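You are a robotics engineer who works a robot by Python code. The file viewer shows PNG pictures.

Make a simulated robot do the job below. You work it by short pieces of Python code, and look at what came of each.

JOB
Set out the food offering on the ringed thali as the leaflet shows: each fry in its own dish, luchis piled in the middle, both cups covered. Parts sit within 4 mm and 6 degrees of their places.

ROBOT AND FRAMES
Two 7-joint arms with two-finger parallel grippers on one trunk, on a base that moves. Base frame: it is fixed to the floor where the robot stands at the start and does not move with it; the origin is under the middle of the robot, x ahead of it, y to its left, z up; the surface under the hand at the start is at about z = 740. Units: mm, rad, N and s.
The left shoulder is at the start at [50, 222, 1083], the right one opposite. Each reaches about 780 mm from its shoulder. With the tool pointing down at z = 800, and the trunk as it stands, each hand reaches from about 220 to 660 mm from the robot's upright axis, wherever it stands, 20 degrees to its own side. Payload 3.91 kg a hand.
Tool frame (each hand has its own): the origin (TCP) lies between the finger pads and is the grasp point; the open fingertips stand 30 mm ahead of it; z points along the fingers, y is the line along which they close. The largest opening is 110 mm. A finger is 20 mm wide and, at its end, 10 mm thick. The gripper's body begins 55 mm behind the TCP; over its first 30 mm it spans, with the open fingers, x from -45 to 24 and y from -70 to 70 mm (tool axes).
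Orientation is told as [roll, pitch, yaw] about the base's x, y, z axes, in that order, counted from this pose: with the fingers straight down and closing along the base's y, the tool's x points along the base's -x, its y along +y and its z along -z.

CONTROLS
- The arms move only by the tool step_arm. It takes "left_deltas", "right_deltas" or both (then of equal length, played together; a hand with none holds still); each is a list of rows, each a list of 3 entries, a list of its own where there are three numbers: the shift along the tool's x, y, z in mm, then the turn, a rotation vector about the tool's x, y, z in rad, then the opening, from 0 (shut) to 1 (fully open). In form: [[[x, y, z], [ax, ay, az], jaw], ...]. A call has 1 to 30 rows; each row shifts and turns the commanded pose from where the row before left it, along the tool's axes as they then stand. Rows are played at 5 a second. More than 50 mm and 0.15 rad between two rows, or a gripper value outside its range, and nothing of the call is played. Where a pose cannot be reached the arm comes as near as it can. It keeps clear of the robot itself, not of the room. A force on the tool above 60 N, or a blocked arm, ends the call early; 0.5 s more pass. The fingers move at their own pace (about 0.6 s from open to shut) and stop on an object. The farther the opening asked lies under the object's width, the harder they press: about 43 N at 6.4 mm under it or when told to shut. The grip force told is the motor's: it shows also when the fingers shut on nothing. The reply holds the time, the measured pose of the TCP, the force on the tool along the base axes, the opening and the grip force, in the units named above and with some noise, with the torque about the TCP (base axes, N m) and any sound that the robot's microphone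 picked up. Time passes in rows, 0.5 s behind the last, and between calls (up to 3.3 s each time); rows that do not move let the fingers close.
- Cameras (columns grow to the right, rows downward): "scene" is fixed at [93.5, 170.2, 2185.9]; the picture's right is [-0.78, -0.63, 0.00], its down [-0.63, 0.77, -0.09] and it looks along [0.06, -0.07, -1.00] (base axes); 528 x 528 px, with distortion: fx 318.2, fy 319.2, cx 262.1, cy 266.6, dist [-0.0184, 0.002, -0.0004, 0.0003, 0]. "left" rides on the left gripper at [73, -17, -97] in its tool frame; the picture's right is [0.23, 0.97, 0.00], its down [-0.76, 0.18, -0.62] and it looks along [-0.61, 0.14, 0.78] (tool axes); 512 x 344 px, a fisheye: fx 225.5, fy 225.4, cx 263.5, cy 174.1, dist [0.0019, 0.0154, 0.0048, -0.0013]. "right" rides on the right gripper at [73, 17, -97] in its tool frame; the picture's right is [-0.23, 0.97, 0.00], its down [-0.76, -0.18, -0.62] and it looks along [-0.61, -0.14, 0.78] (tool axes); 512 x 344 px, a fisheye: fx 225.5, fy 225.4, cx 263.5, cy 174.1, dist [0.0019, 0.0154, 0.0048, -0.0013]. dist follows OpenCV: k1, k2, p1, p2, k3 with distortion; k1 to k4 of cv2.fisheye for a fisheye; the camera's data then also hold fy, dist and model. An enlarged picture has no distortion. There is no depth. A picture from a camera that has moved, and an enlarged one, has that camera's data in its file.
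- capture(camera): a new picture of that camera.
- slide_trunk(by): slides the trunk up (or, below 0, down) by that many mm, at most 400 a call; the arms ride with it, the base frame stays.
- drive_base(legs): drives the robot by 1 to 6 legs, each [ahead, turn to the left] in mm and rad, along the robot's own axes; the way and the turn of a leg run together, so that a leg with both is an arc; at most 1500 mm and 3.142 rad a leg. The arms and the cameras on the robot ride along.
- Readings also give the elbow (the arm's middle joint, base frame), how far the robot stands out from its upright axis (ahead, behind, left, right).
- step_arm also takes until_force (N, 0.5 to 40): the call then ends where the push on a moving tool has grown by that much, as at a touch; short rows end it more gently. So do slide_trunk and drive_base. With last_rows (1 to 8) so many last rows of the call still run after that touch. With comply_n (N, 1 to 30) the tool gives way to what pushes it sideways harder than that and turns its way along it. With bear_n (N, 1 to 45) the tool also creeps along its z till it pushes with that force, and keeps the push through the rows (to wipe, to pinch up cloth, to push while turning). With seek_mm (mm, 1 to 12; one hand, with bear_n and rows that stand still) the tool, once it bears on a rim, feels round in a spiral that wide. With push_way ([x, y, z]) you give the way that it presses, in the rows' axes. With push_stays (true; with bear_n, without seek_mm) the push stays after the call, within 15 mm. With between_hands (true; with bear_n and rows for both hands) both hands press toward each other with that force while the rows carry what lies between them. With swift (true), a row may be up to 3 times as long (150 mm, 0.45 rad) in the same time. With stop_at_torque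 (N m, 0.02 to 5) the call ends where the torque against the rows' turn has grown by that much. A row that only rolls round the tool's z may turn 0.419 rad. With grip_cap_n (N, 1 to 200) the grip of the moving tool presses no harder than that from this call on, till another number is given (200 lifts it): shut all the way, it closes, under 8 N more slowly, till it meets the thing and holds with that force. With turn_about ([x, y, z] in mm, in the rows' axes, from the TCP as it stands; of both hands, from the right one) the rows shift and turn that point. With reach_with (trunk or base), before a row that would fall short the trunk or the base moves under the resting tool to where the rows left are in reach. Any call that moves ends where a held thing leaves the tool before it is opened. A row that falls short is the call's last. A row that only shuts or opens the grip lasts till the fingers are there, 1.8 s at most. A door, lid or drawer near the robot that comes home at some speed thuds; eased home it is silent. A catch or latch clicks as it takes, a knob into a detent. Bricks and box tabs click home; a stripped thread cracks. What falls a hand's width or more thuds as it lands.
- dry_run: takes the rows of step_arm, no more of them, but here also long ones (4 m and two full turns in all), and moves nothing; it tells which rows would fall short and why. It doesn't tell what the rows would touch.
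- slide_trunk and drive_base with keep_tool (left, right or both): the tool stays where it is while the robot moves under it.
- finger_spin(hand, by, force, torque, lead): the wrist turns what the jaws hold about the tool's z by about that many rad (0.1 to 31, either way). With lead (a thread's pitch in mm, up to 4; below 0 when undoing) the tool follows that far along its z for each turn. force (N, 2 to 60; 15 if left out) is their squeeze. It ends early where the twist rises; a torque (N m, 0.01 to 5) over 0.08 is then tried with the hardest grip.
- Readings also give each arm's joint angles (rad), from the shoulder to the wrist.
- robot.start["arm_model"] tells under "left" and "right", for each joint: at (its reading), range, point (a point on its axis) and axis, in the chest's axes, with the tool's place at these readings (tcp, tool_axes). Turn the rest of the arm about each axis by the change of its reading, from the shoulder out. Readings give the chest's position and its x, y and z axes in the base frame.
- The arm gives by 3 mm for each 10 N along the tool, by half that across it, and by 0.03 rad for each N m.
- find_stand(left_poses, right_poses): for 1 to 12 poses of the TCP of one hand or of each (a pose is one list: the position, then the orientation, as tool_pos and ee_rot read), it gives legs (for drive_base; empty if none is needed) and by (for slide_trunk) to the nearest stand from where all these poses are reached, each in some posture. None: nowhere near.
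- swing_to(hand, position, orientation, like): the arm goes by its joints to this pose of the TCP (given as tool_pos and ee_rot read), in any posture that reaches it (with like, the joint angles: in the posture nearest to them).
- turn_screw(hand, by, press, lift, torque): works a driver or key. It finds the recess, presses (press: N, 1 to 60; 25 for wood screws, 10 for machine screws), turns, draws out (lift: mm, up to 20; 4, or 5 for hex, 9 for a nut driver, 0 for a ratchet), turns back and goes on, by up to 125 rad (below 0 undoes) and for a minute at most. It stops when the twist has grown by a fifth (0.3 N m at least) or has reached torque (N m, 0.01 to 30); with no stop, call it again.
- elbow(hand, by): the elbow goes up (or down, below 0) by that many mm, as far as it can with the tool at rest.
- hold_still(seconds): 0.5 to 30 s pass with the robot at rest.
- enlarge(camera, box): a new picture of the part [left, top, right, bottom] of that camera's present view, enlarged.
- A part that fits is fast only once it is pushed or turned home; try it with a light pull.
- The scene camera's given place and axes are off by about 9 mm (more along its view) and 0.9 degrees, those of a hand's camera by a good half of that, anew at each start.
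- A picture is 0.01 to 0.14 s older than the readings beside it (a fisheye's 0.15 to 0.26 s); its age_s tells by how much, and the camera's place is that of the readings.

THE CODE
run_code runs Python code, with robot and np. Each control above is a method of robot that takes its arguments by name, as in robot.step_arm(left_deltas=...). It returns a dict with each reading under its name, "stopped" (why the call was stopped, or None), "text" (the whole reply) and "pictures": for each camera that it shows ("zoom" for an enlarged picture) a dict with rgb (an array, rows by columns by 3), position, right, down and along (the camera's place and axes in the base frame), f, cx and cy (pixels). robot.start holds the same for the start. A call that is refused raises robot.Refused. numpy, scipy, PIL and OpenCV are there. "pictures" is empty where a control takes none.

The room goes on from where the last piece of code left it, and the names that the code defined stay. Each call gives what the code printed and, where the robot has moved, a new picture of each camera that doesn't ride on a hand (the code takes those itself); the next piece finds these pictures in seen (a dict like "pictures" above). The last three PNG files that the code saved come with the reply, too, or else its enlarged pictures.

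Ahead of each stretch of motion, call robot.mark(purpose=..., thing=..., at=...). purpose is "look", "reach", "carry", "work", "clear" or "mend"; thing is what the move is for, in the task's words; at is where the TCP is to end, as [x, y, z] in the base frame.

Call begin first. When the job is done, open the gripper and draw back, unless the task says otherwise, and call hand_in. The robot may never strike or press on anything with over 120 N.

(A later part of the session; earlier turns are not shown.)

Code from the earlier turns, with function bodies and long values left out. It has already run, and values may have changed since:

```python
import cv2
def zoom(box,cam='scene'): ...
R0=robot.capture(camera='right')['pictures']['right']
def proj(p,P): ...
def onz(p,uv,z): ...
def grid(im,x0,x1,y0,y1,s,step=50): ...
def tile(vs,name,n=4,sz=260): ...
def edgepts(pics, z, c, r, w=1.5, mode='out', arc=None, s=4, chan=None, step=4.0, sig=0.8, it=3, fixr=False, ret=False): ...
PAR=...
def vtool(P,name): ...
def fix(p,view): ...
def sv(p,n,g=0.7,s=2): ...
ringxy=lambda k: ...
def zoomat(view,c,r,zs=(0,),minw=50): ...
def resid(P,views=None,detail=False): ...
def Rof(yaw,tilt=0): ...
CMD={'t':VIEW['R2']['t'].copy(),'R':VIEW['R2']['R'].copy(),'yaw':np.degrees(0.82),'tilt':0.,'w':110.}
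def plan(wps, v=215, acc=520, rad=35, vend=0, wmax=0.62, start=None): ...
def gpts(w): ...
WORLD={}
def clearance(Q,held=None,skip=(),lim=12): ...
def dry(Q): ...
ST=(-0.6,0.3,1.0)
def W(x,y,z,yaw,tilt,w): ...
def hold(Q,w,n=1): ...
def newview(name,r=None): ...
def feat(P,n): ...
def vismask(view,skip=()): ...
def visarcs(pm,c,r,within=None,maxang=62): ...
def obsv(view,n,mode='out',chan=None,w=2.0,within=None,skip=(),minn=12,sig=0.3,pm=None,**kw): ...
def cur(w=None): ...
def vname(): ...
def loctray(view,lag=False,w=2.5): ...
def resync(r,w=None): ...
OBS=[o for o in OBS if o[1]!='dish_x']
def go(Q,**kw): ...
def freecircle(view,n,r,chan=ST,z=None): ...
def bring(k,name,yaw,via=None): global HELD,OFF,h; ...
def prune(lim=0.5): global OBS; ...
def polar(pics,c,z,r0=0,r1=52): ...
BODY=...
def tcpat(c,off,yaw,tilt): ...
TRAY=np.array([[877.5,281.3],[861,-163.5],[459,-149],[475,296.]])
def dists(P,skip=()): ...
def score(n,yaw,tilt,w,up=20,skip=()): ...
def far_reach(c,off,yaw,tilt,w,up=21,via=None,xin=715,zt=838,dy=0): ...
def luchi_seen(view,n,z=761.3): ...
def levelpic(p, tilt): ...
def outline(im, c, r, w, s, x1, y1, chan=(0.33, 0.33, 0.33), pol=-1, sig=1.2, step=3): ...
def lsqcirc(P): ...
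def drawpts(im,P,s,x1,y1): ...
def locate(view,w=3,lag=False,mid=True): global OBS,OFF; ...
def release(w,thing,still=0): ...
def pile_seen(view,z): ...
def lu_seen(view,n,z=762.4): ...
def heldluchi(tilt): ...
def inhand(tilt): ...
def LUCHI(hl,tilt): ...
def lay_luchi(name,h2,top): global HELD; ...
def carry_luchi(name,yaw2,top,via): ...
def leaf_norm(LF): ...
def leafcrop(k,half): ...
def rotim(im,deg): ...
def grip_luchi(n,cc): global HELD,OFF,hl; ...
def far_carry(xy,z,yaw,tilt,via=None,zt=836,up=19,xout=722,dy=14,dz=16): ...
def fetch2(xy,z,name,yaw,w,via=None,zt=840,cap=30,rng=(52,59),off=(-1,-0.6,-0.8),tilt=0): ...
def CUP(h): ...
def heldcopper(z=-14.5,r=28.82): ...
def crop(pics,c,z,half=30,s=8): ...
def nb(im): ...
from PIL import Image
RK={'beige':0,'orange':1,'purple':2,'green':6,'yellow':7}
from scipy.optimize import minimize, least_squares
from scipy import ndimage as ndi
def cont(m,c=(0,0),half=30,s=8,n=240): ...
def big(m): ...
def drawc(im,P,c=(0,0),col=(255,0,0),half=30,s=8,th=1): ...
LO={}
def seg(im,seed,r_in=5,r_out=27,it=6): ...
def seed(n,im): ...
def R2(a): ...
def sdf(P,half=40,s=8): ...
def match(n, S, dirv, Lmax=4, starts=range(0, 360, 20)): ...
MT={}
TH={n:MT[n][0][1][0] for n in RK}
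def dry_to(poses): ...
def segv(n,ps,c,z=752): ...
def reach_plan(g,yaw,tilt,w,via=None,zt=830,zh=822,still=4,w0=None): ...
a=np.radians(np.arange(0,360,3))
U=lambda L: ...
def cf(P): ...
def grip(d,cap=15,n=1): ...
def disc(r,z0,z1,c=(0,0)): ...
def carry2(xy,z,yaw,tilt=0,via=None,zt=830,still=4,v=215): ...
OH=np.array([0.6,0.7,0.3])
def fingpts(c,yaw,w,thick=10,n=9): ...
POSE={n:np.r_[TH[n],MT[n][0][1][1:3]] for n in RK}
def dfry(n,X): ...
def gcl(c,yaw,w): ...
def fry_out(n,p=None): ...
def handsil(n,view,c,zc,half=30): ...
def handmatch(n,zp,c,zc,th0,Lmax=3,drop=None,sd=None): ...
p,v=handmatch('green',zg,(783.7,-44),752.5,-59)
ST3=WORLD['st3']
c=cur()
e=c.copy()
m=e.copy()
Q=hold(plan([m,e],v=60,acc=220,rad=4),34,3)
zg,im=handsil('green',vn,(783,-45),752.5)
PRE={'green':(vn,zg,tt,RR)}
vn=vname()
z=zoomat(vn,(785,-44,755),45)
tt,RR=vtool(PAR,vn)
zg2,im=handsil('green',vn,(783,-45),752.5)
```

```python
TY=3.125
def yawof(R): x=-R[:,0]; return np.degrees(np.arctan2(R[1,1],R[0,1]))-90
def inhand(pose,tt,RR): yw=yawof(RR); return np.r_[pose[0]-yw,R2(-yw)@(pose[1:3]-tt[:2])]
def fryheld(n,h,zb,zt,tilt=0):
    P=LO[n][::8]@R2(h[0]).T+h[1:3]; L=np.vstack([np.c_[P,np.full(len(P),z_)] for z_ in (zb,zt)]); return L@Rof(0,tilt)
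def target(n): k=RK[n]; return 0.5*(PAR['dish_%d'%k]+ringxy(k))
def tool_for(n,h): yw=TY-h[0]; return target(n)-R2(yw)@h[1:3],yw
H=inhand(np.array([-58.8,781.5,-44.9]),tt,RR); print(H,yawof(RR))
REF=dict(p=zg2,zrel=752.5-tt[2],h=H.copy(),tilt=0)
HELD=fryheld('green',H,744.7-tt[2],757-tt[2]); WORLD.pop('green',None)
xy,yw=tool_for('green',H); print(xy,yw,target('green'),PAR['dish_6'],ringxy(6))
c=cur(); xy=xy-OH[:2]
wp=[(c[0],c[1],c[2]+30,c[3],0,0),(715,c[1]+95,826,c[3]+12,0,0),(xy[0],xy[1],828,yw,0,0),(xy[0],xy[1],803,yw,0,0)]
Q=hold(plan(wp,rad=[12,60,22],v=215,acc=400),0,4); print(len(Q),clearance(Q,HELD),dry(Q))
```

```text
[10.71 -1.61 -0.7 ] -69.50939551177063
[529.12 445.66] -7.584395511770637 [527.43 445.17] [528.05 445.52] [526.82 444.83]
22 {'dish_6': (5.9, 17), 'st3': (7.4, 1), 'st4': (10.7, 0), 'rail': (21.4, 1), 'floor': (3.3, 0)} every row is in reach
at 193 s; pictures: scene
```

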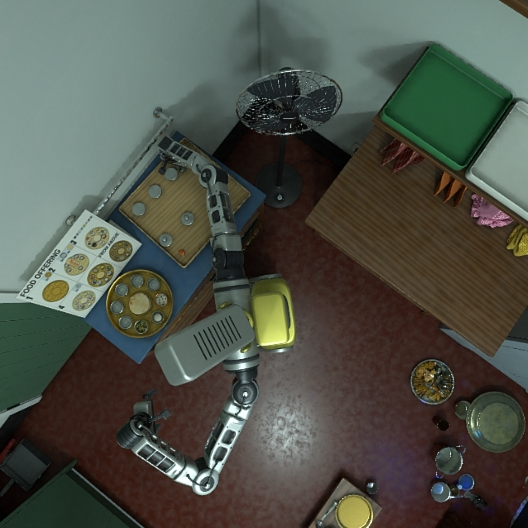

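```python
def clw(Q,w,held,**kw):
    Qc=Q.copy(); Qc[:,5]=w; w0=CMD['w']; CMD['w']=w
    try: return clearance(Qc,held,**kw)
    finally: CMD['w']=w0
cl=clw(Q,23,HELD); print(cl,Q[:4].round(1)); assert all(v[0]>3 for v in cl.values())
robot.mark(purpose='carry',thing='green fry',at=[float(xy[0]),float(xy[1]),788.0])
r=go(Q)
vn=vname(); vs=locate(vn); tt,RR=vtool(PAR,vn); print(tt,yawof(RR))
def heldpic(c,zrel,tilt=0,half=30):
    p=levelpic(R0,tilt); a_=np.arange(0,6.28,0.4); uv=proj(p,np.c_[c[0]+(half+4)*np.cos(a_),c[1]+(half+4)*np.sin(a_),np.full(len(a_),zrel)])
    return zoom([int(b) for b in np.r_[uv.min(0),uv.max(0)+1]],'right')
zh=heldpic((0,0),REF['zrel'])
A=nb(crop([levelpic(REF['p'],0)],(0,0),REF['zrel'],s=12)); B=nb(crop([levelpic(zh,0)],(0,0),REF['zrel'],s=12))
tile([drawc(v.copy(),fry_out('green',H),(0,0),(0,0,255),s=12) for v in (A,B)],'/tmp/a.png',n=2,sz=721)
tile(vs,'/tmp/b.png',n=4,sz=300)
```

```text
{'yellow': (8.3, 0), 'dish_6': (5.9, 17), 'st3': (5.1, 0), 'st4': (10.7, 0), 'rail': (21.4, 1), 'floor': (3.3, 0)} [[783.2 -46.  789.  -69.5   0.    0. ]
 [781.1 -43.1 807.3 -69.1   0.    0. ]
 [768.3 -25.3 813.  -66.9   0.    0. ]
 [746.5   5.2 818.3 -63.    0.    0. ]]
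stopped: None | t=197.3 tool_pos=[529.8, 445.0, 802.5] ee_rot=[0.0, 0.006, -0.135] force=[-0.7, 0.5, 0.5] width=21.9 finger_force=12.2 joint angles=[1.059, 0.796, -1.208, 1.813, -1.909, 1.634, -1.246] chest position=[87.9, 266.4, 1082.6]
   meas-cmd [ 1.3  0.  -0.5] [ 0.05  0.34 -0.15]
[('mid', 0.11), ('dish_0', 0.06), ('dish_7', 0.06), ('dish_6', 0.14)]
OFF [0.68 0.52 0.1 ] [ 0.11  0.22 -0.21]
[529.21 445.48 803.1 ] -7.794347176201285
at 197 s; pictures: scene, a.png, b.png
```

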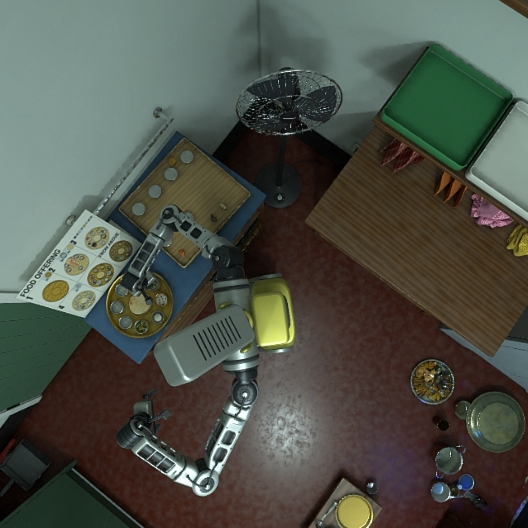

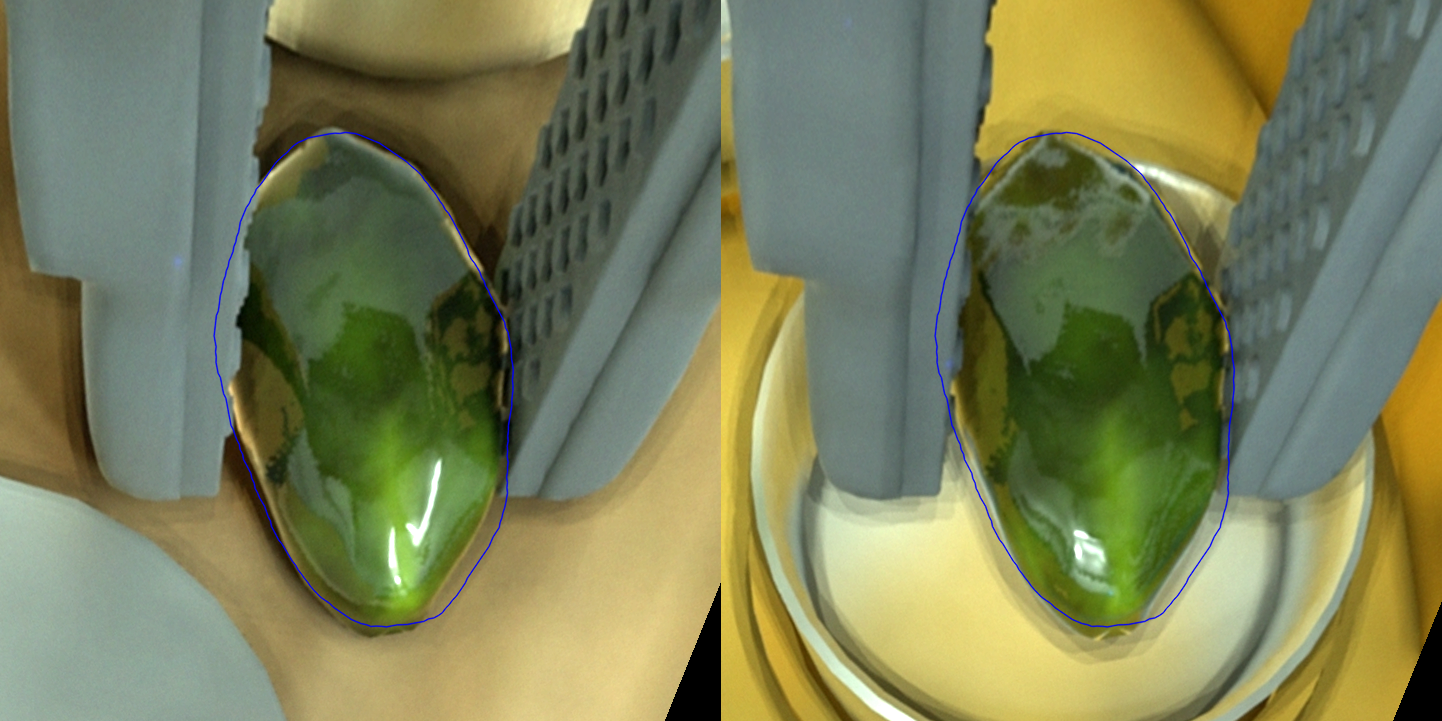

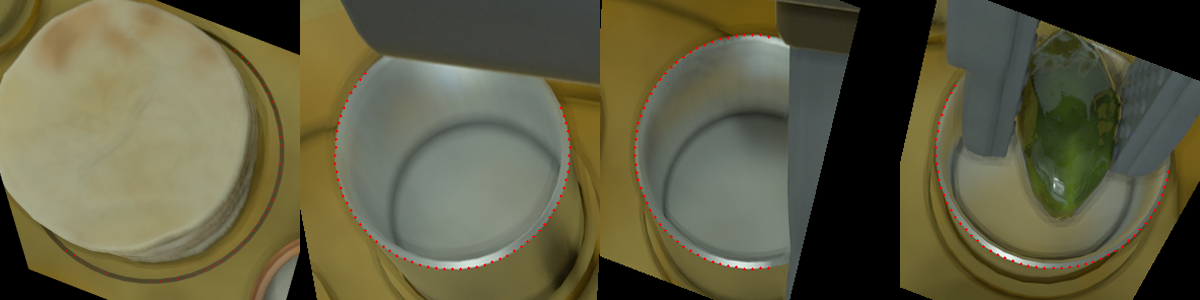

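```python
def lower(xy,z,yaw,tilt=0,uf=3,v=40):
    dy=yawof(RR)-CMD['yaw']; w_=W(xy[0],xy[1],z,yaw-dy,tilt,0); print('move',(np.array(w_[:4])-cur()[:4]).round(2))
    mid=(w_[0],w_[1],CMD['t'][2]-4,w_[3],tilt,0)
    Q=hold(plan([mid,w_],v=v,acc=160,rad=3),0,1)
    return go(Q,until_force=uf) if uf else go(Q)
H2=H+[0.5,-0.4,0.3]; yw=TY-H2[0]; xy=ringxy(6)+[0.2,0.2]-R2(yw)@H2[1:]; print(xy-PAR['dish_6'])
r=lower(xy,787.2,yw)
print(r['text'].splitlines()[0], r['right_force'])
```

```text
[ 1.02 -0.37]
move [ -0.14  -0.34 -15.9   -0.29]
stopped: None | t=198.4 tool_pos=[529.1, 444.0, 787.4] ee_rot=[-0.001, 0.006, -0.135] force=[0.3, -0.9, 0.3] width=21.9 finger_force=12.2 joint angles=[1.033, 0.794, -1.223, 1.798, -1.936, 1.6, -1.253] chest position=[87.9, 266.4, 1082.6]
   meas-cmd [ 0.7 -0.6  0.3] [-0.01  0.35  0.14]
t: 198.4 [0.3, -0.9, 0.3]
at 198 s; pictures: scene
```

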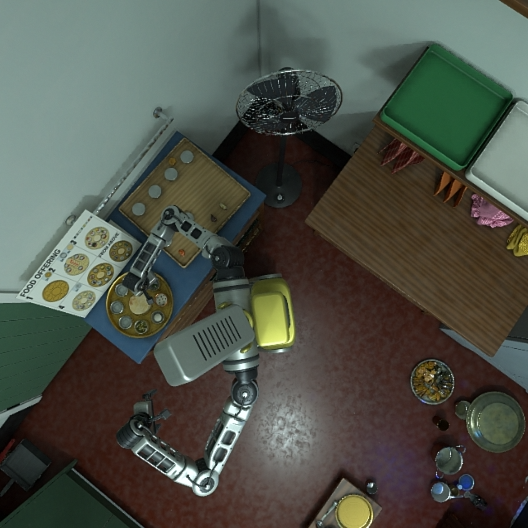

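```python
vn=vname(); vs=locate(vn); tt,RR=vtool(PAR,vn); print(tt,yawof(RR),tt[:2]-PAR['dish_6'])
z=zoomat(vn,(*PAR['dish_6'],757),38); sv(z,'/tmp/a.png',s=1.5)
```

```text
[('mid', 0.11), ('dish_0', 0.09), ('dish_7', 0.08), ('dish_6', 0.11)]
OFF [0.51 0.18 2.86] [0.13 0.2  0.04]
[528.89 444.81 789.95] -7.837496599185968 [ 0.84 -0.71]
at 198 s; pictures: a.png
```

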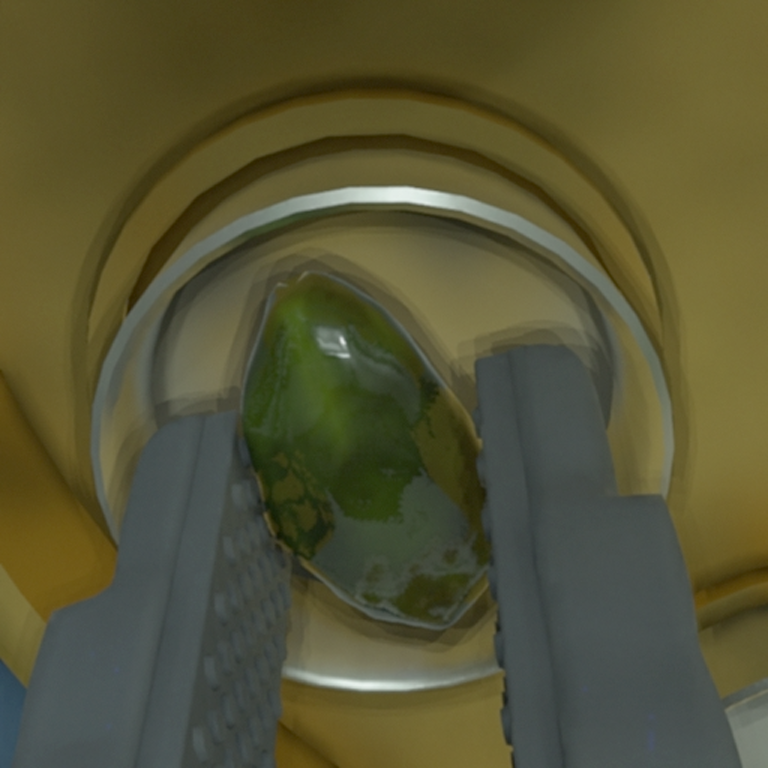

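```python
r=release(26.5,'green fry',still=3); HELD=None
vn=vname(); vs=locate(vn); tt,RR=vtool(PAR,vn); print(tt,yawof(RR))
def placed(n,view,zc=755.8):
    k=RK[n]; c=ringxy(k); zp=fix(zoomat(view,(*c,zc),36),view) if view!='S' else None
    im=nb(crop([zp],c,zc,s=12)).copy(); drawc(im,fry_out(n,np.r_[TY,c]),c,(0,0,255),s=12); return im,zp
im,zp=placed('green',vn); Image.fromarray(im).save('/tmp/a.png')
v=obsv(vn,'dish_6',chan=ST,w=3,it=4,minn=30); print(resid(PAR,[vn],True))
```

```text
stopped: None | t=199.3 tool_pos=[529.1, 444.0, 787.2] ee_rot=[-0.001, 0.006, -0.135] force=[0.2, -0.1, -1.2] width=25.4 finger_force=0.0 joint angles=[1.033, 0.792, -1.223, 1.798, -1.936, 1.6, -1.253] chest position=[87.9, 266.4, 1082.6]
   meas-cmd [ 0.7 -0.6  0.1] [-0.01  0.35  0.14]
dropped {'dish_6'}
[('mid', 0.14), ('dish_0', 0.06), ('dish_7', 0.08)]
OFF [0.68 0.15 0.32] [0.07 0.24 0.05]
[529.06 444.77 787.42] -7.819866077946415
[('R59', 'mid', 0.14), ('R59', 'dish_0', 0.06), ('R59', 'dish_7', 0.08), ('R59', 'dish_6', 0.8)]
at 199 s; pictures: scene, a.png
```

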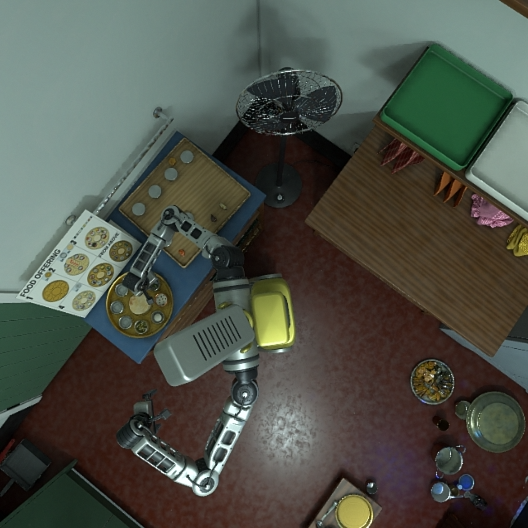

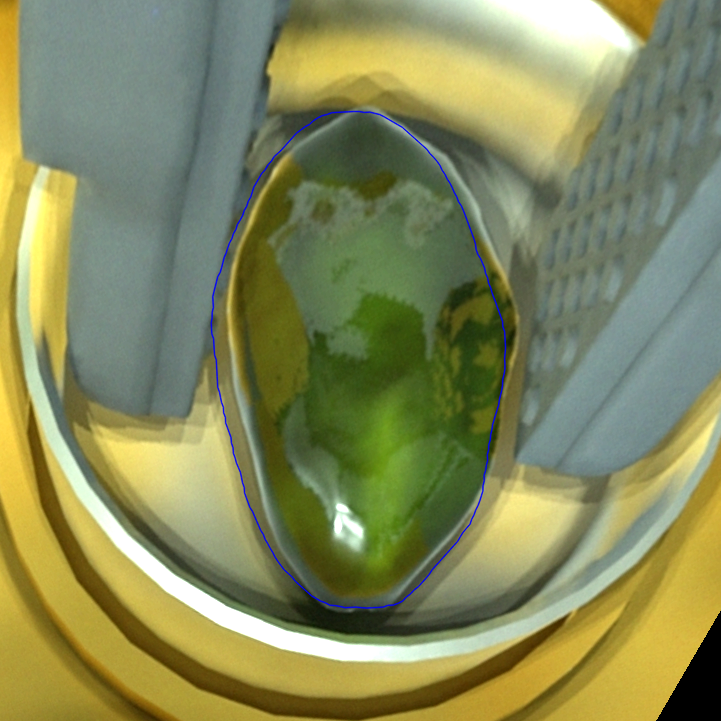

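```python
pts=[o for o in OBS if o[0]==vn and o[1]=='dish_6']; print(len(pts),[type(x) for x in pts[0]])
f=fix(zoomat(vn,(*PAR['dish_6'],760),38),vn)
arcs,uv=visarcs(vismask(vn,skip=('dish_6',)),np.r_[PAR['dish_6'],762.2],29,None)
q,P,v=edgepts([f],feat(PAR,'dish_6')[0][2],PAR['dish_6'],feat(PAR,'dish_6')[1],w=3,mode='out',arc=arcs,chan=ST,fixr=True,it=4); print(q,PAR['dish_6'],ringxy(6),tt)
Image.fromarray(v).save('/tmp/a.png'); sv(f,'/tmp/b.png',s=1.5)
print({k:v for k,v in robot.capture(camera='right').items() if k.startswith('right_')})
```

```text
1 [<class 'str'>, <class 'str'>, <class 'numpy.ndarray'>, <class 'float'>]
[528.43 444.41  28.93  57.  ] [528.05 445.52] [526.82 444.83] [529.06 444.77 787.42]
{}
at 199 s; pictures: a.png, b.png
```

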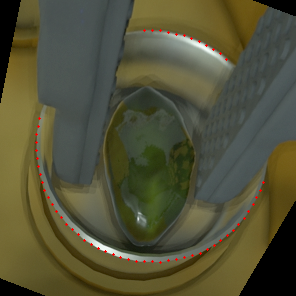

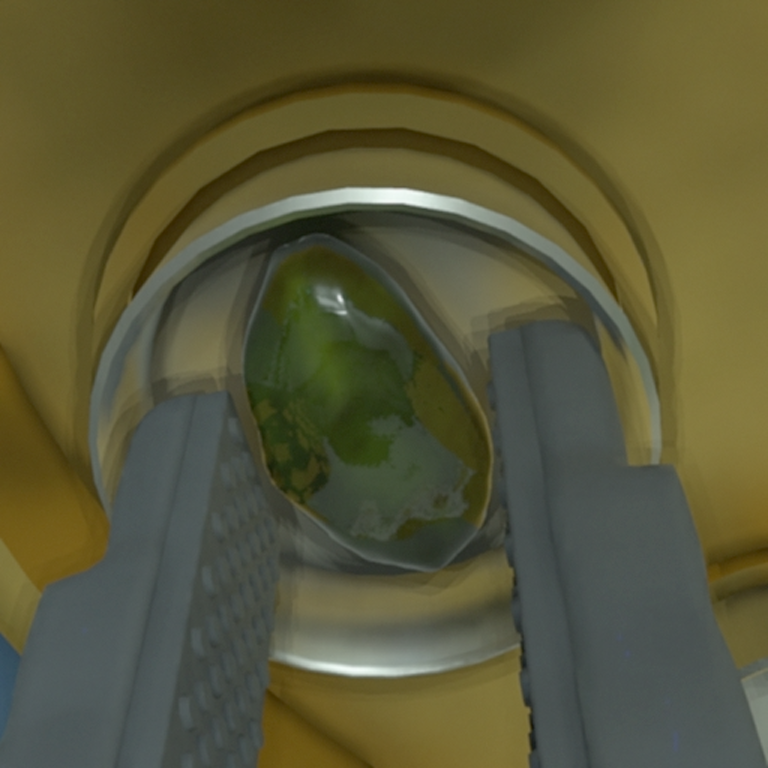

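```python
PAR['dish_6']=np.array([528.43,444.41]); WORLD['dish_6']=(528.43,444.41,29,762.5)
OBS=[o for o in OBS if o[1]!='dish_6']
r=go(np.array([cur(23.3)]))
vn=vname(); newview(vn); z=zoomat(vn,(*PAR['dish_6'],760),38); sv(z,'/tmp/a.png',s=1.5)
# plan for the yellow fry
print(POSE['yellow'],MT['yellow'][0][1])
WORLD['yellow']=(835.3,-45.5,17.5,757.5)
for yaw,tilt in ((0,15),(0,20),(0,25),(-5,20),(-10,20)):
    g=tcpat((835.3,-45.5,750),(0,0,27),yaw,tilt); P=g+np.vstack([gpts(44),BODY])@Rof(yaw,tilt).T
    print(yaw,tilt,g.round(1),{k:round(float(v),1) for k,v in dists(P).items() if v<40},dry_to([(529,444,830,-8,0),(620,250,830,yaw,tilt/2),(715,-45,815,yaw,tilt),(*g[:2],g[2]+20,yaw,tilt),(*g,yaw,tilt)])['text'])
```

```text
stopped: None | t=199.9 tool_pos=[528.5, 445.6, 787.5] ee_rot=[-0.001, 0.006, -0.135] force=[-0.7, 0.0, 0.3] width=22.3 finger_force=0.1 joint angles=[1.035, 0.794, -1.222, 1.798, -1.934, 1.602, -1.251] chest position=[87.9, 266.4, 1082.6]
   meas-cmd [0.1 1.  0.4] [-0.01  0.35  0.14]
[-38.37 836.5  -46.  ] [-38.37 836.28 -45.71   4.25  -0.83]
0 15 [828.3 -45.5 776.1] {'yellow': 4.5, 'st3': 0.9, 'st4': 8.2, 'trayrim': 18.4, 'rail': 26.8, 'floor': -0.2} right hand would fall short: row 5 (row 5: joint 3, 7 at its end (1 is at the shoulder); short by 11.0 mm and 0.0 rad; another posture of the arm reaches the last pose; with reach_with the robot looks for a place from which the rows are in reach)
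0 20 [826.1 -45.5 775.4] {'yellow': 4.5, 'st3': 0.4, 'st4': 7.0, 'trayrim': 18.5, 'floor': -0.9} every row is in reach
0 25 [823.9 -45.5 774.5] {'yellow': 4.5, 'st3': -0.0, 'st4': 5.8, 'trayrim': 18.5, 'floor': -1.6} every row is in reach
-5 20 [826.1 -44.7 775.4] {'yellow': 4.5, 'st3': 2.0, 'st4': 6.4, 'trayrim': 18.0, 'floor': -0.9} every row is in reach
-10 20 [826.2 -43.9 775.4] {'yellow': 4.5, 'st3': 3.8, 'st4': 6.3, 'trayrim': 15.3, 'rail': 39.8, 'floor': -0.9} every row is in reach
at 200 s; pictures: scene, a.png
```

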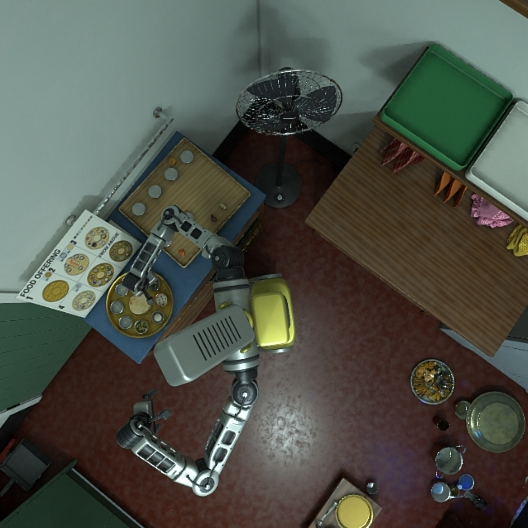

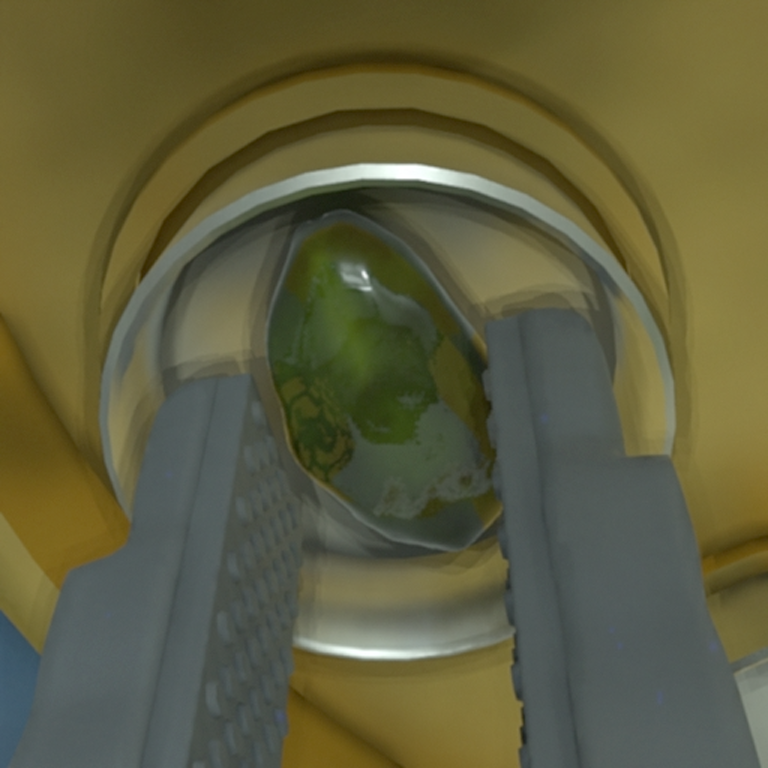

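```python
YC=np.array([835.5,-45.5])
for yaw,tilt in ((-31,15),(-31,18),(-31,21),(-31,25)):
    T=np.r_[YC+R2(yaw)@[2.5,0],751.0]; g=tcpat(T,(0,0,30),yaw,tilt)
    out=[]
    for up in (0,18):
        P=g+[0,0,up]+np.vstack([gpts(46),BODY])@Rof(yaw,tilt).T; out.append({k:round(float(v),1) for k,v in dists(P).items() if v<45})
    print(yaw,tilt,g.round(1),out,dry_to([(529,444,830,-8,0),(620,250,830,-20,tilt/2),(735,-20,815,yaw,tilt),(*g[:2],g[2]+20,yaw,tilt),(*g,yaw,tilt)])['text'])
P=LO['yellow']@R2(TH['yellow']+31).T; print(P[P[:,1].argmax()].round(1),P[P[:,1]<P[:,1].min()+0.5][:,0].round(1))
```

```text
-31 15 [831.  -42.8 780. ] [{'yellow': 5.4, 'st3': 17.3, 'st4': 7.8, 'trayrim': 3.3, 'rail': 18.8, 'wall': 44.9, 'floor': 3.7}, {'yellow': 11.0, 'st3': 21.8, 'st4': 10.5, 'trayrim': 14.0, 'rail': 12.6, 'wall': 44.9, 'floor': 21.7}] every row is in reach
-31 18 [829.7 -42.  779.5] [{'yellow': 5.4, 'st3': 16.5, 'st4': 7.8, 'trayrim': 3.4, 'rail': 25.7, 'floor': 3.2}, {'yellow': 10.6, 'st3': 21.8, 'st4': 10.1, 'trayrim': 14.5, 'rail': 14.8, 'floor': 21.2}] every row is in reach
-31 21 [828.4 -41.3 779. ] [{'yellow': 5.4, 'st3': 15.4, 'st4': 7.8, 'trayrim': 3.6, 'rail': 32.8, 'floor': 2.7}, {'yellow': 10.1, 'st3': 21.8, 'st4': 9.8, 'trayrim': 14.9, 'rail': 18.4, 'floor': 20.7}] every row is in reach
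-31 25 [826.8 -40.3 778.2] [{'yellow': 5.4, 'st3': 13.9, 'st4': 7.8, 'trayrim': 3.8, 'rail': 37.9, 'floor': 2.1}, {'yellow': 9.6, 'st3': 21.7, 'st4': 9.4, 'trayrim': 15.2, 'rail': 24.7, 'floor': 20.1}] every row is in reach
[ 0.5 18.6] [-5.9 -5.4 -4.9 -4.4 -3.9 -3.4 -2.9 -2.4 -1.9 -1.5 -1.  -0.5 -0.1  0.4  0.9  1.4  1.9  2.3  2.8  3.3  3.8  4.3  4.7  5.2  5.7  6.1  6.6  7.1  7.5]
at 200 s; pictures: scene
```

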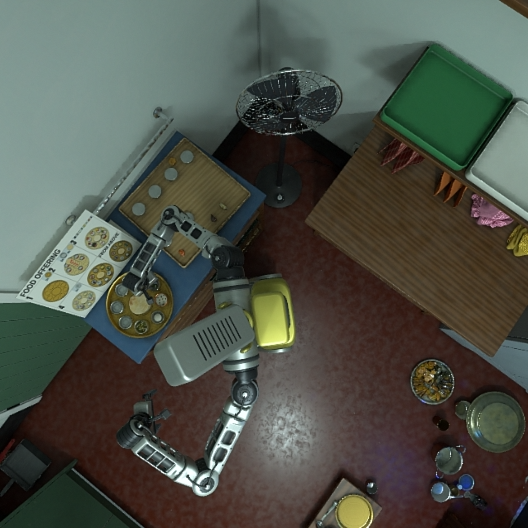

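```python
yw,tl=-31,22; T=np.r_[YC+R2(yw)@[1.5,0],751.2]; g=tcpat(T,(0,0,30),yw,tl); gy=g.copy(); OF=np.array([-1.5,-0.8,-1.3]); h=g+[0,0,19]-OF
c=cur(); wp=[(c[0],c[1],826,c[3],0,23.3),(640,230,828,-20,12,44),(765,-28,811,yw,tl,44),(*h,yw,tl,44)]
Q=hold(plan(wp,rad=[20,90,40],acc=420),44,4); cl=clearance(Q,skip=('dish_6',)); print(len(Q),cl,dry(Q),Q[:4].round(1))
assert all(v[0]>4 for v in cl.values()) and dry(Q).startswith('every row')
robot.mark(purpose='reach',thing='yellow fry',at=[float(v) for v in g])
r=go(Q)
vn=vname(); newview(vn); z=zoomat(vn,(830,-45,755),62); sv(z,'/tmp/a.png',s=1.5)
f=fix(z,vn); tt,RR=vtool(PAR,vn); print(tt)
v=nb(crop([f],(825,-45),759.5,half=55,s=6)).copy()
for s_ in ('st3','st4'): drawc(v,np.c_[30*np.cos(a),30*np.sin(a)]+WORLD[s_][:2],(825,-45),half=55,s=6)
drawc(v,np.array(TRAY)[:,:2],(825,-45),half=55,s=6)
v2=nb(crop([f],(825,-45),755,half=55,s=6)).copy(); drawc(v2,fry_out('yellow',np.r_[TH['yellow'],YC]),(825,-45),(0,0,255),half=55,s=6)
tile([v,v2],'/tmp/b.png',n=2,sz=661)
```

```text
22 {'yellow': (11.0, 17), 'rail': (17.7, 21)} every row is in reach [[528.4 444.6 797.4  -7.9   0.   23.3]
 [530.  441.5 819.3  -8.1   0.2  23.6]
 [540.3 421.6 826.2  -9.2   1.3  25.5]
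 [558.4 386.9 826.5 -11.1   3.2  28.9]]
stopped: None | t=204.4 tool_pos=[827.9, -40.4, 798.8] ee_rot=[0.0, -0.38, -0.544] force=[0.4, -0.4, -0.6] width=43.7 finger_force=0.0 joint angles=[0.841, 1.648, -1.325, 1.126, -1.637, 0.92, -2.175] chest position=[89.0, 265.6, 1078.1]
   meas-cmd [-0.8 -0.7 -0.5] [ 0.12  0.19 -0.17]
[828.04 -39.98 799.54]
at 204 s; pictures: scene, a.png, b.png
```

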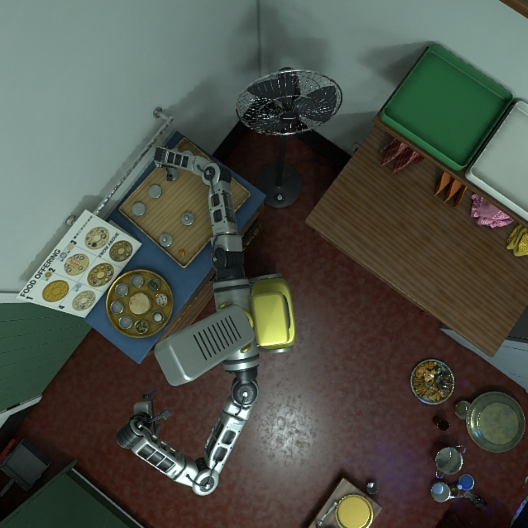

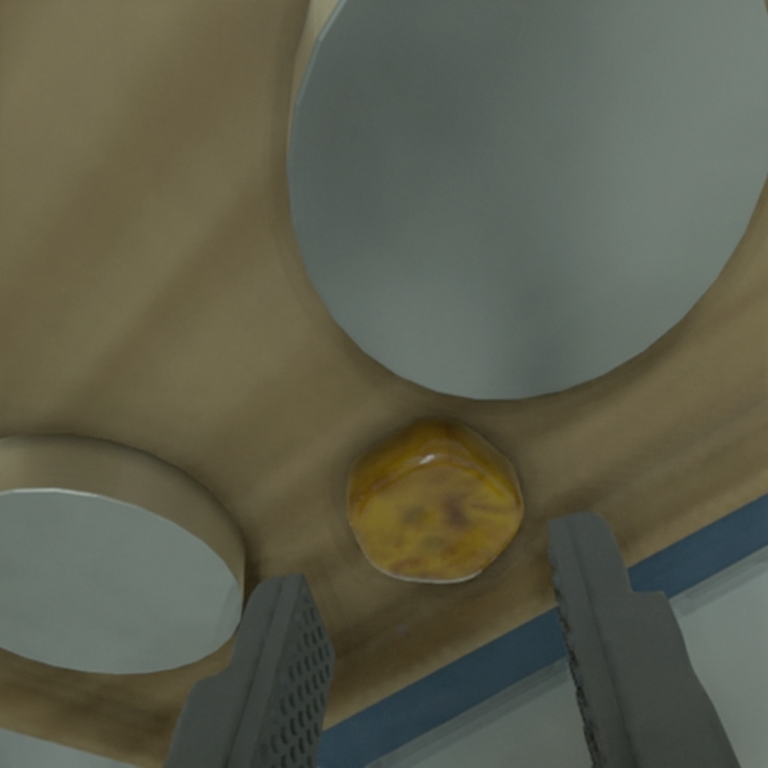

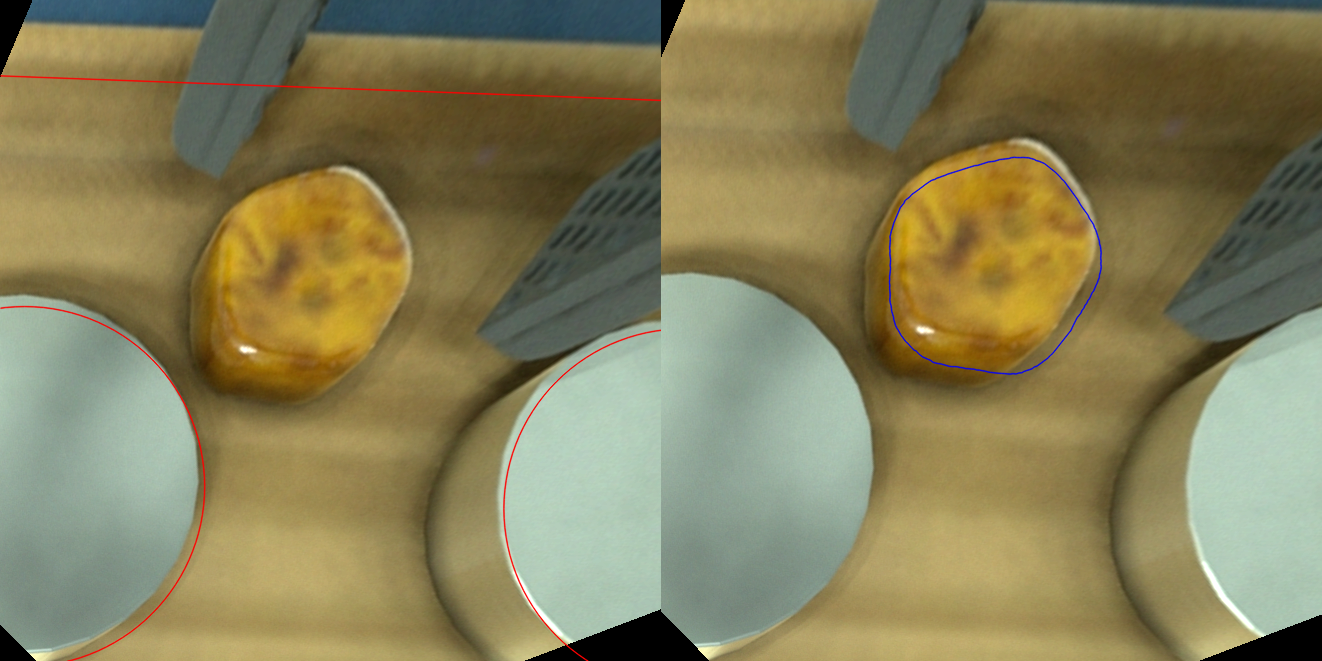

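```python
s=768/z['rgb'].shape[1]
e3=U([(288,165),(295,108),(318,42),(294,235),(312,290),(340,330),(378,362),(420,385),(465,397),(510,400),(555,393),(600,377),(645,350),(685,315),(720,270),(750,222)])
e4=U([(0,490),(40,488),(90,493),(140,509),(185,532),(220,560),(241,592),(240,625),(215,654),(175,670),(120,674),(60,668),(10,651)])
for zt in (758.5,759.5,760.5): print(zt,cf(onz(f,e3,zt)),cf(onz(f,e4,zt)))
zy=fix(zoomat(vn,(837,-44,751),34),vn)
def handmatch2(n,zp,c,zc,th0,L0,Lmax,drop=None):
    im=nb(crop([zp],c,zc)); sd_=np.zeros((481,481),np.uint8); d=np.array(c)-zp['position'][:2]; d/=np.linalg.norm(d)
    for u in (-.5,-.25,0,.25,.5):
        P=LO[n]@R2(th0).T*0.95+u*L0*d; cv2.fillPoly(sd_,[np.round(np.c_[(30-P[:,1])*8,(30-P[:,0])*8]).astype(np.int32)],1)
    sd_=sd_>0
    mk=np.full((481,481),cv2.GC_PR_BGD,np.uint8); mk[sd_]=cv2.GC_PR_FGD; mk[ndi.binary_erosion(sd_,iterations=16)]=cv2.GC_FGD; mk[~ndi.binary_dilation(sd_,iterations=24)]=cv2.GC_BGD
    cv2.grabCut(np.ascontiguousarray(im),mk,None,np.zeros((1,65)),np.zeros((1,65)),5,cv2.GC_INIT_WITH_MASK)
    C=cont(big((mk==1)|(mk==3)),c)
    if drop is not None: C=C[~drop(C)]
    e,p=match(n,C,d,Lmax,starts=[th0-8,th0,th0+8])[0]; v=im.copy()
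    for q in C: cv2.circle(v,(int((30-(q[1]-c[1]))*8),int((30-(q[0]-c[0]))*8)),1,(255,0,0),-1)
    for u in (-.5,.5): drawc(v,fry_out(n,p)+u*p[3]*d,c,(0,0,255))
    print(n,'rms',round(e,2),p.round(1)); return p,v
p,v=handmatch2('yellow',zy,(837.5,-44),751,-38.4,9,14); Image.fromarray(cv2.resize(v,None,fx=1.5,fy=1.5)).save('/tmp/a.png')
```

```text
758.5 (array([801.64,   6.6 ]), np.float64(30.21), np.float64(0.17)) (array([ 797.49, -104.56]), np.float64(30.52), np.float64(0.38))
759.5 (array([801.12,   6.82]), np.float64(29.91), np.float64(0.17)) (array([ 797.01, -103.24]), np.float64(30.22), np.float64(0.37))
760.5 (array([800.6 ,   7.04]), np.float64(29.62), np.float64(0.17)) (array([ 796.53, -101.93]), np.float64(29.92), np.float64(0.37))
yellow rms 0.4 [-36.1 838.8 -45.5   9.1  -0.4]
at 204 s; pictures: a.png
```

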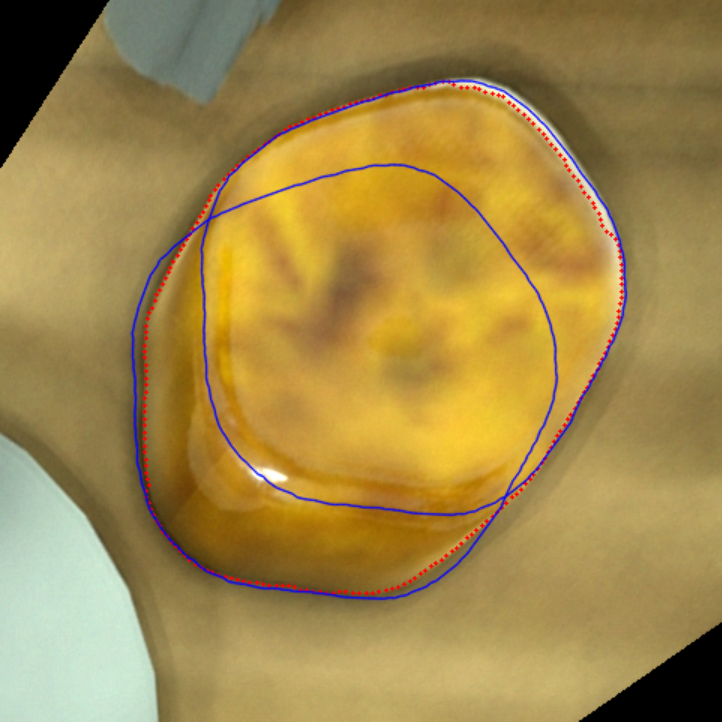

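```python
Tn=tt+RR@[0,0,30]; Tg=np.r_[p[1:3]+R2(-31)@[1.0,0],751.3]; d=Tg-Tn; print(Tn.round(1),d.round(1))
c=cur(); e=c.copy(); e[:3]+=d; m=e.copy(); m[2]+=12
Q=hold(plan([m,e],v=60,acc=220,rad=4),44,3); print(len(Q),clearance(Q),dry(Q))
r=go(Q)
vn=vname(); newview(vn); z=zoomat(vn,(838,-45,755),45); sv(z,'/tmp/a.png',s=1.5); tt,RR=vtool(PAR,vn); print(tt,(tt+RR@[0,0,30]).round(1))
zy=fix(zoomat(vn,(838,-45,751),34),vn); PRE['yellow']=(vn,zy,tt,RR)
p2,v=handmatch2('yellow',zy,(838.5,-45.5),751,-37,11,16); Image.fromarray(cv2.resize(v,None,fx=1.5,fy=1.5)).save('/tmp/b.png')
```

```text
[837.6 -45.7 771.7] [  2.1  -0.2 -20.4]
6 {'yellow': (2.1, 5), 'st4': (10.9, 1), 'trayrim': (1.4, 2), 'rail': (18.7, 0), 'floor': (2.7, 5)} every row is in reach
stopped: None | t=205.7 tool_pos=[828.4, -39.8, 778.7] ee_rot=[0.0, -0.38, -0.544] force=[0.3, 0.0, 0.4] width=43.7 finger_force=0.1 joint angles=[0.813, 1.607, -1.349, 1.082, -1.62, 0.869, -2.178] chest position=[89.0, 265.6, 1078.1]
   meas-cmd [-2.3  0.1 -0.2] [ 0.12  0.19 -0.17]
[829.64 -39.92 778.91] [839.1 -45.7 751. ]
yellow rms 0.43 [-37.4 839.3 -45.8  10.4  -0.2]
at 206 s; pictures: scene, a.png, b.png
```

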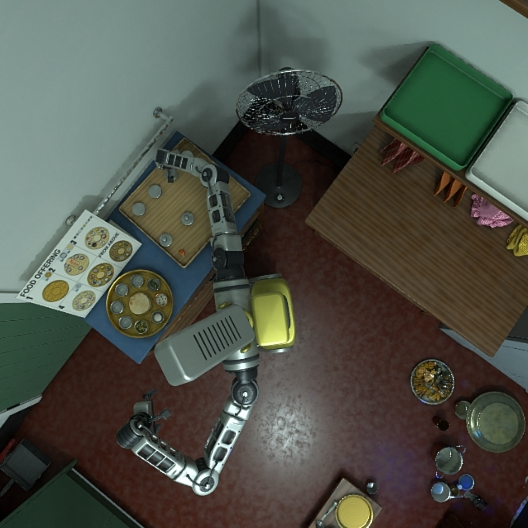

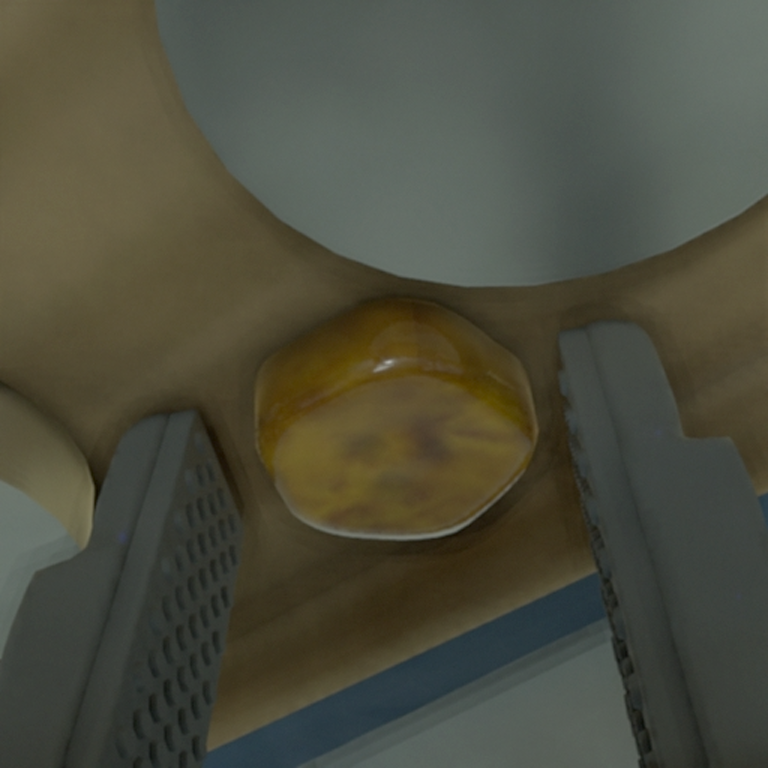

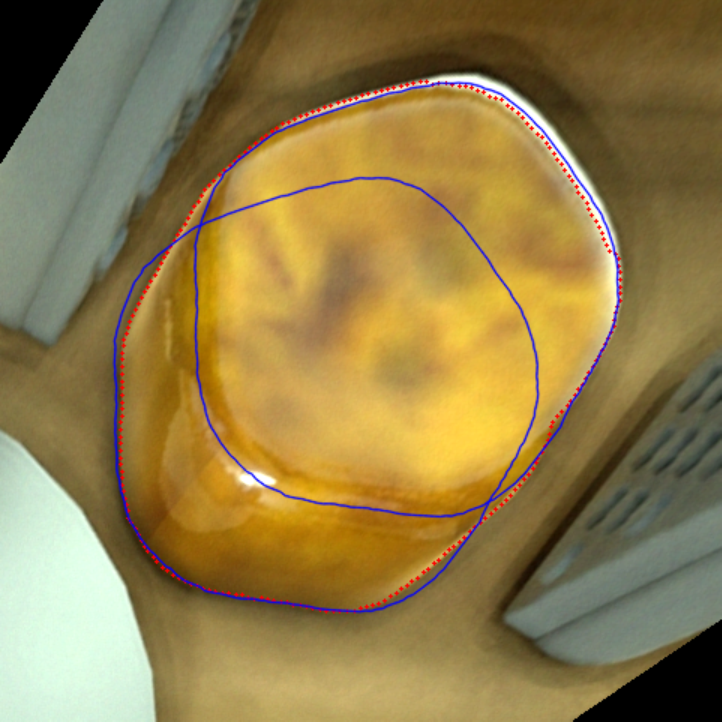

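```python
r=go(np.array([cur(0)]),grip_cap_n=17)
vn=vname(); newview(vn); tt,RR=vtool(PAR,vn); print(tt)
zy2=fix(zoomat(vn,(838,-45,751),34),vn)
vs=[drawc(nb(crop([q],(841,-47),755,s=12)).copy(),fry_out('yellow',np.r_[-37.5,839.3,-45.8]),(841,-47),(0,0,255),s=12) for q in (zy,zy2)]
tile(vs,'/tmp/a.png',n=2,sz=721)
def register(A,B,mask,s=12,init=(0,0,0)):
    # rigid motion (deg, dx, dy about the picture's middle) that takes picture A's content to picture B's
    def pre(I):
        g=cv2.cvtColor(I,cv2.COLOR_RGB2GRAY).astype(np.float32); return cv2.GaussianBlur(g,(0,0),3)-cv2.GaussianBlur(g,(0,0),25)
    a_,b_=pre(A),pre(B); h=(A.shape[0]-1)/2; ii,jj=np.nonzero(mask); ii,jj=ii[::7],jj[::7]; X=np.c_[h-ii,h-jj]/s; va=a_[ii,jj]; va=(va-va.mean())/va.std()
    def res(x):
        Y=X@R2(x[0]).T+x[1:]; vb=ndi.map_coordinates(b_,(h-Y*s).T,order=1); return (vb-vb.mean())/vb.std()-va
    best=min((least_squares(res,np.array(init,float)+[a0,0,0],loss='soft_l1',f_scale=0.5,diff_step=None,x_scale=[3,1,1]) for a0 in (-4,0,4)),key=lambda r:r.cost)
    print('reg',best.x.round(2),'corr',round(1-np.mean(best.fun**2)/2,2)); return best.x
def polymask(P,c,s=12,half=30):
    m=np.zeros((2*half*s+1,)*2,np.uint8); cv2.fillPoly(m,[np.round(np.c_[(half-(P[:,1]-c[1]))*s,(half-(P[:,0]-c[0]))*s]).astype(np.int32)],1); return m>0
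c0=np.array([839.3,-45.8]); A,B=[crop([q],c0,756.5,s=12) for q in (zy,zy2)]
x=register(A,B,polymask(LO['yellow']@R2(-37.5).T*0.8,(0,0)))
```

```text
stopped: None | t=206.9 tool_pos=[828.4, -39.8, 778.8] ee_rot=[0.002, -0.38, -0.544] force=[-0.6, 0.4, -0.2] width=31.4 finger_force=15.4 joint angles=[0.813, 1.607, -1.349, 1.082, -1.62, 0.869, -2.178] chest position=[89.0, 265.6, 1078.1]
   meas-cmd [-2.3  0.1 -0.1] [ 0.21  0.14 -0.13]
[829.68 -39.9  778.96]
reg [-0.32 -0.65 -1.18] corr 0.96
at 207 s; pictures: scene, a.png
```

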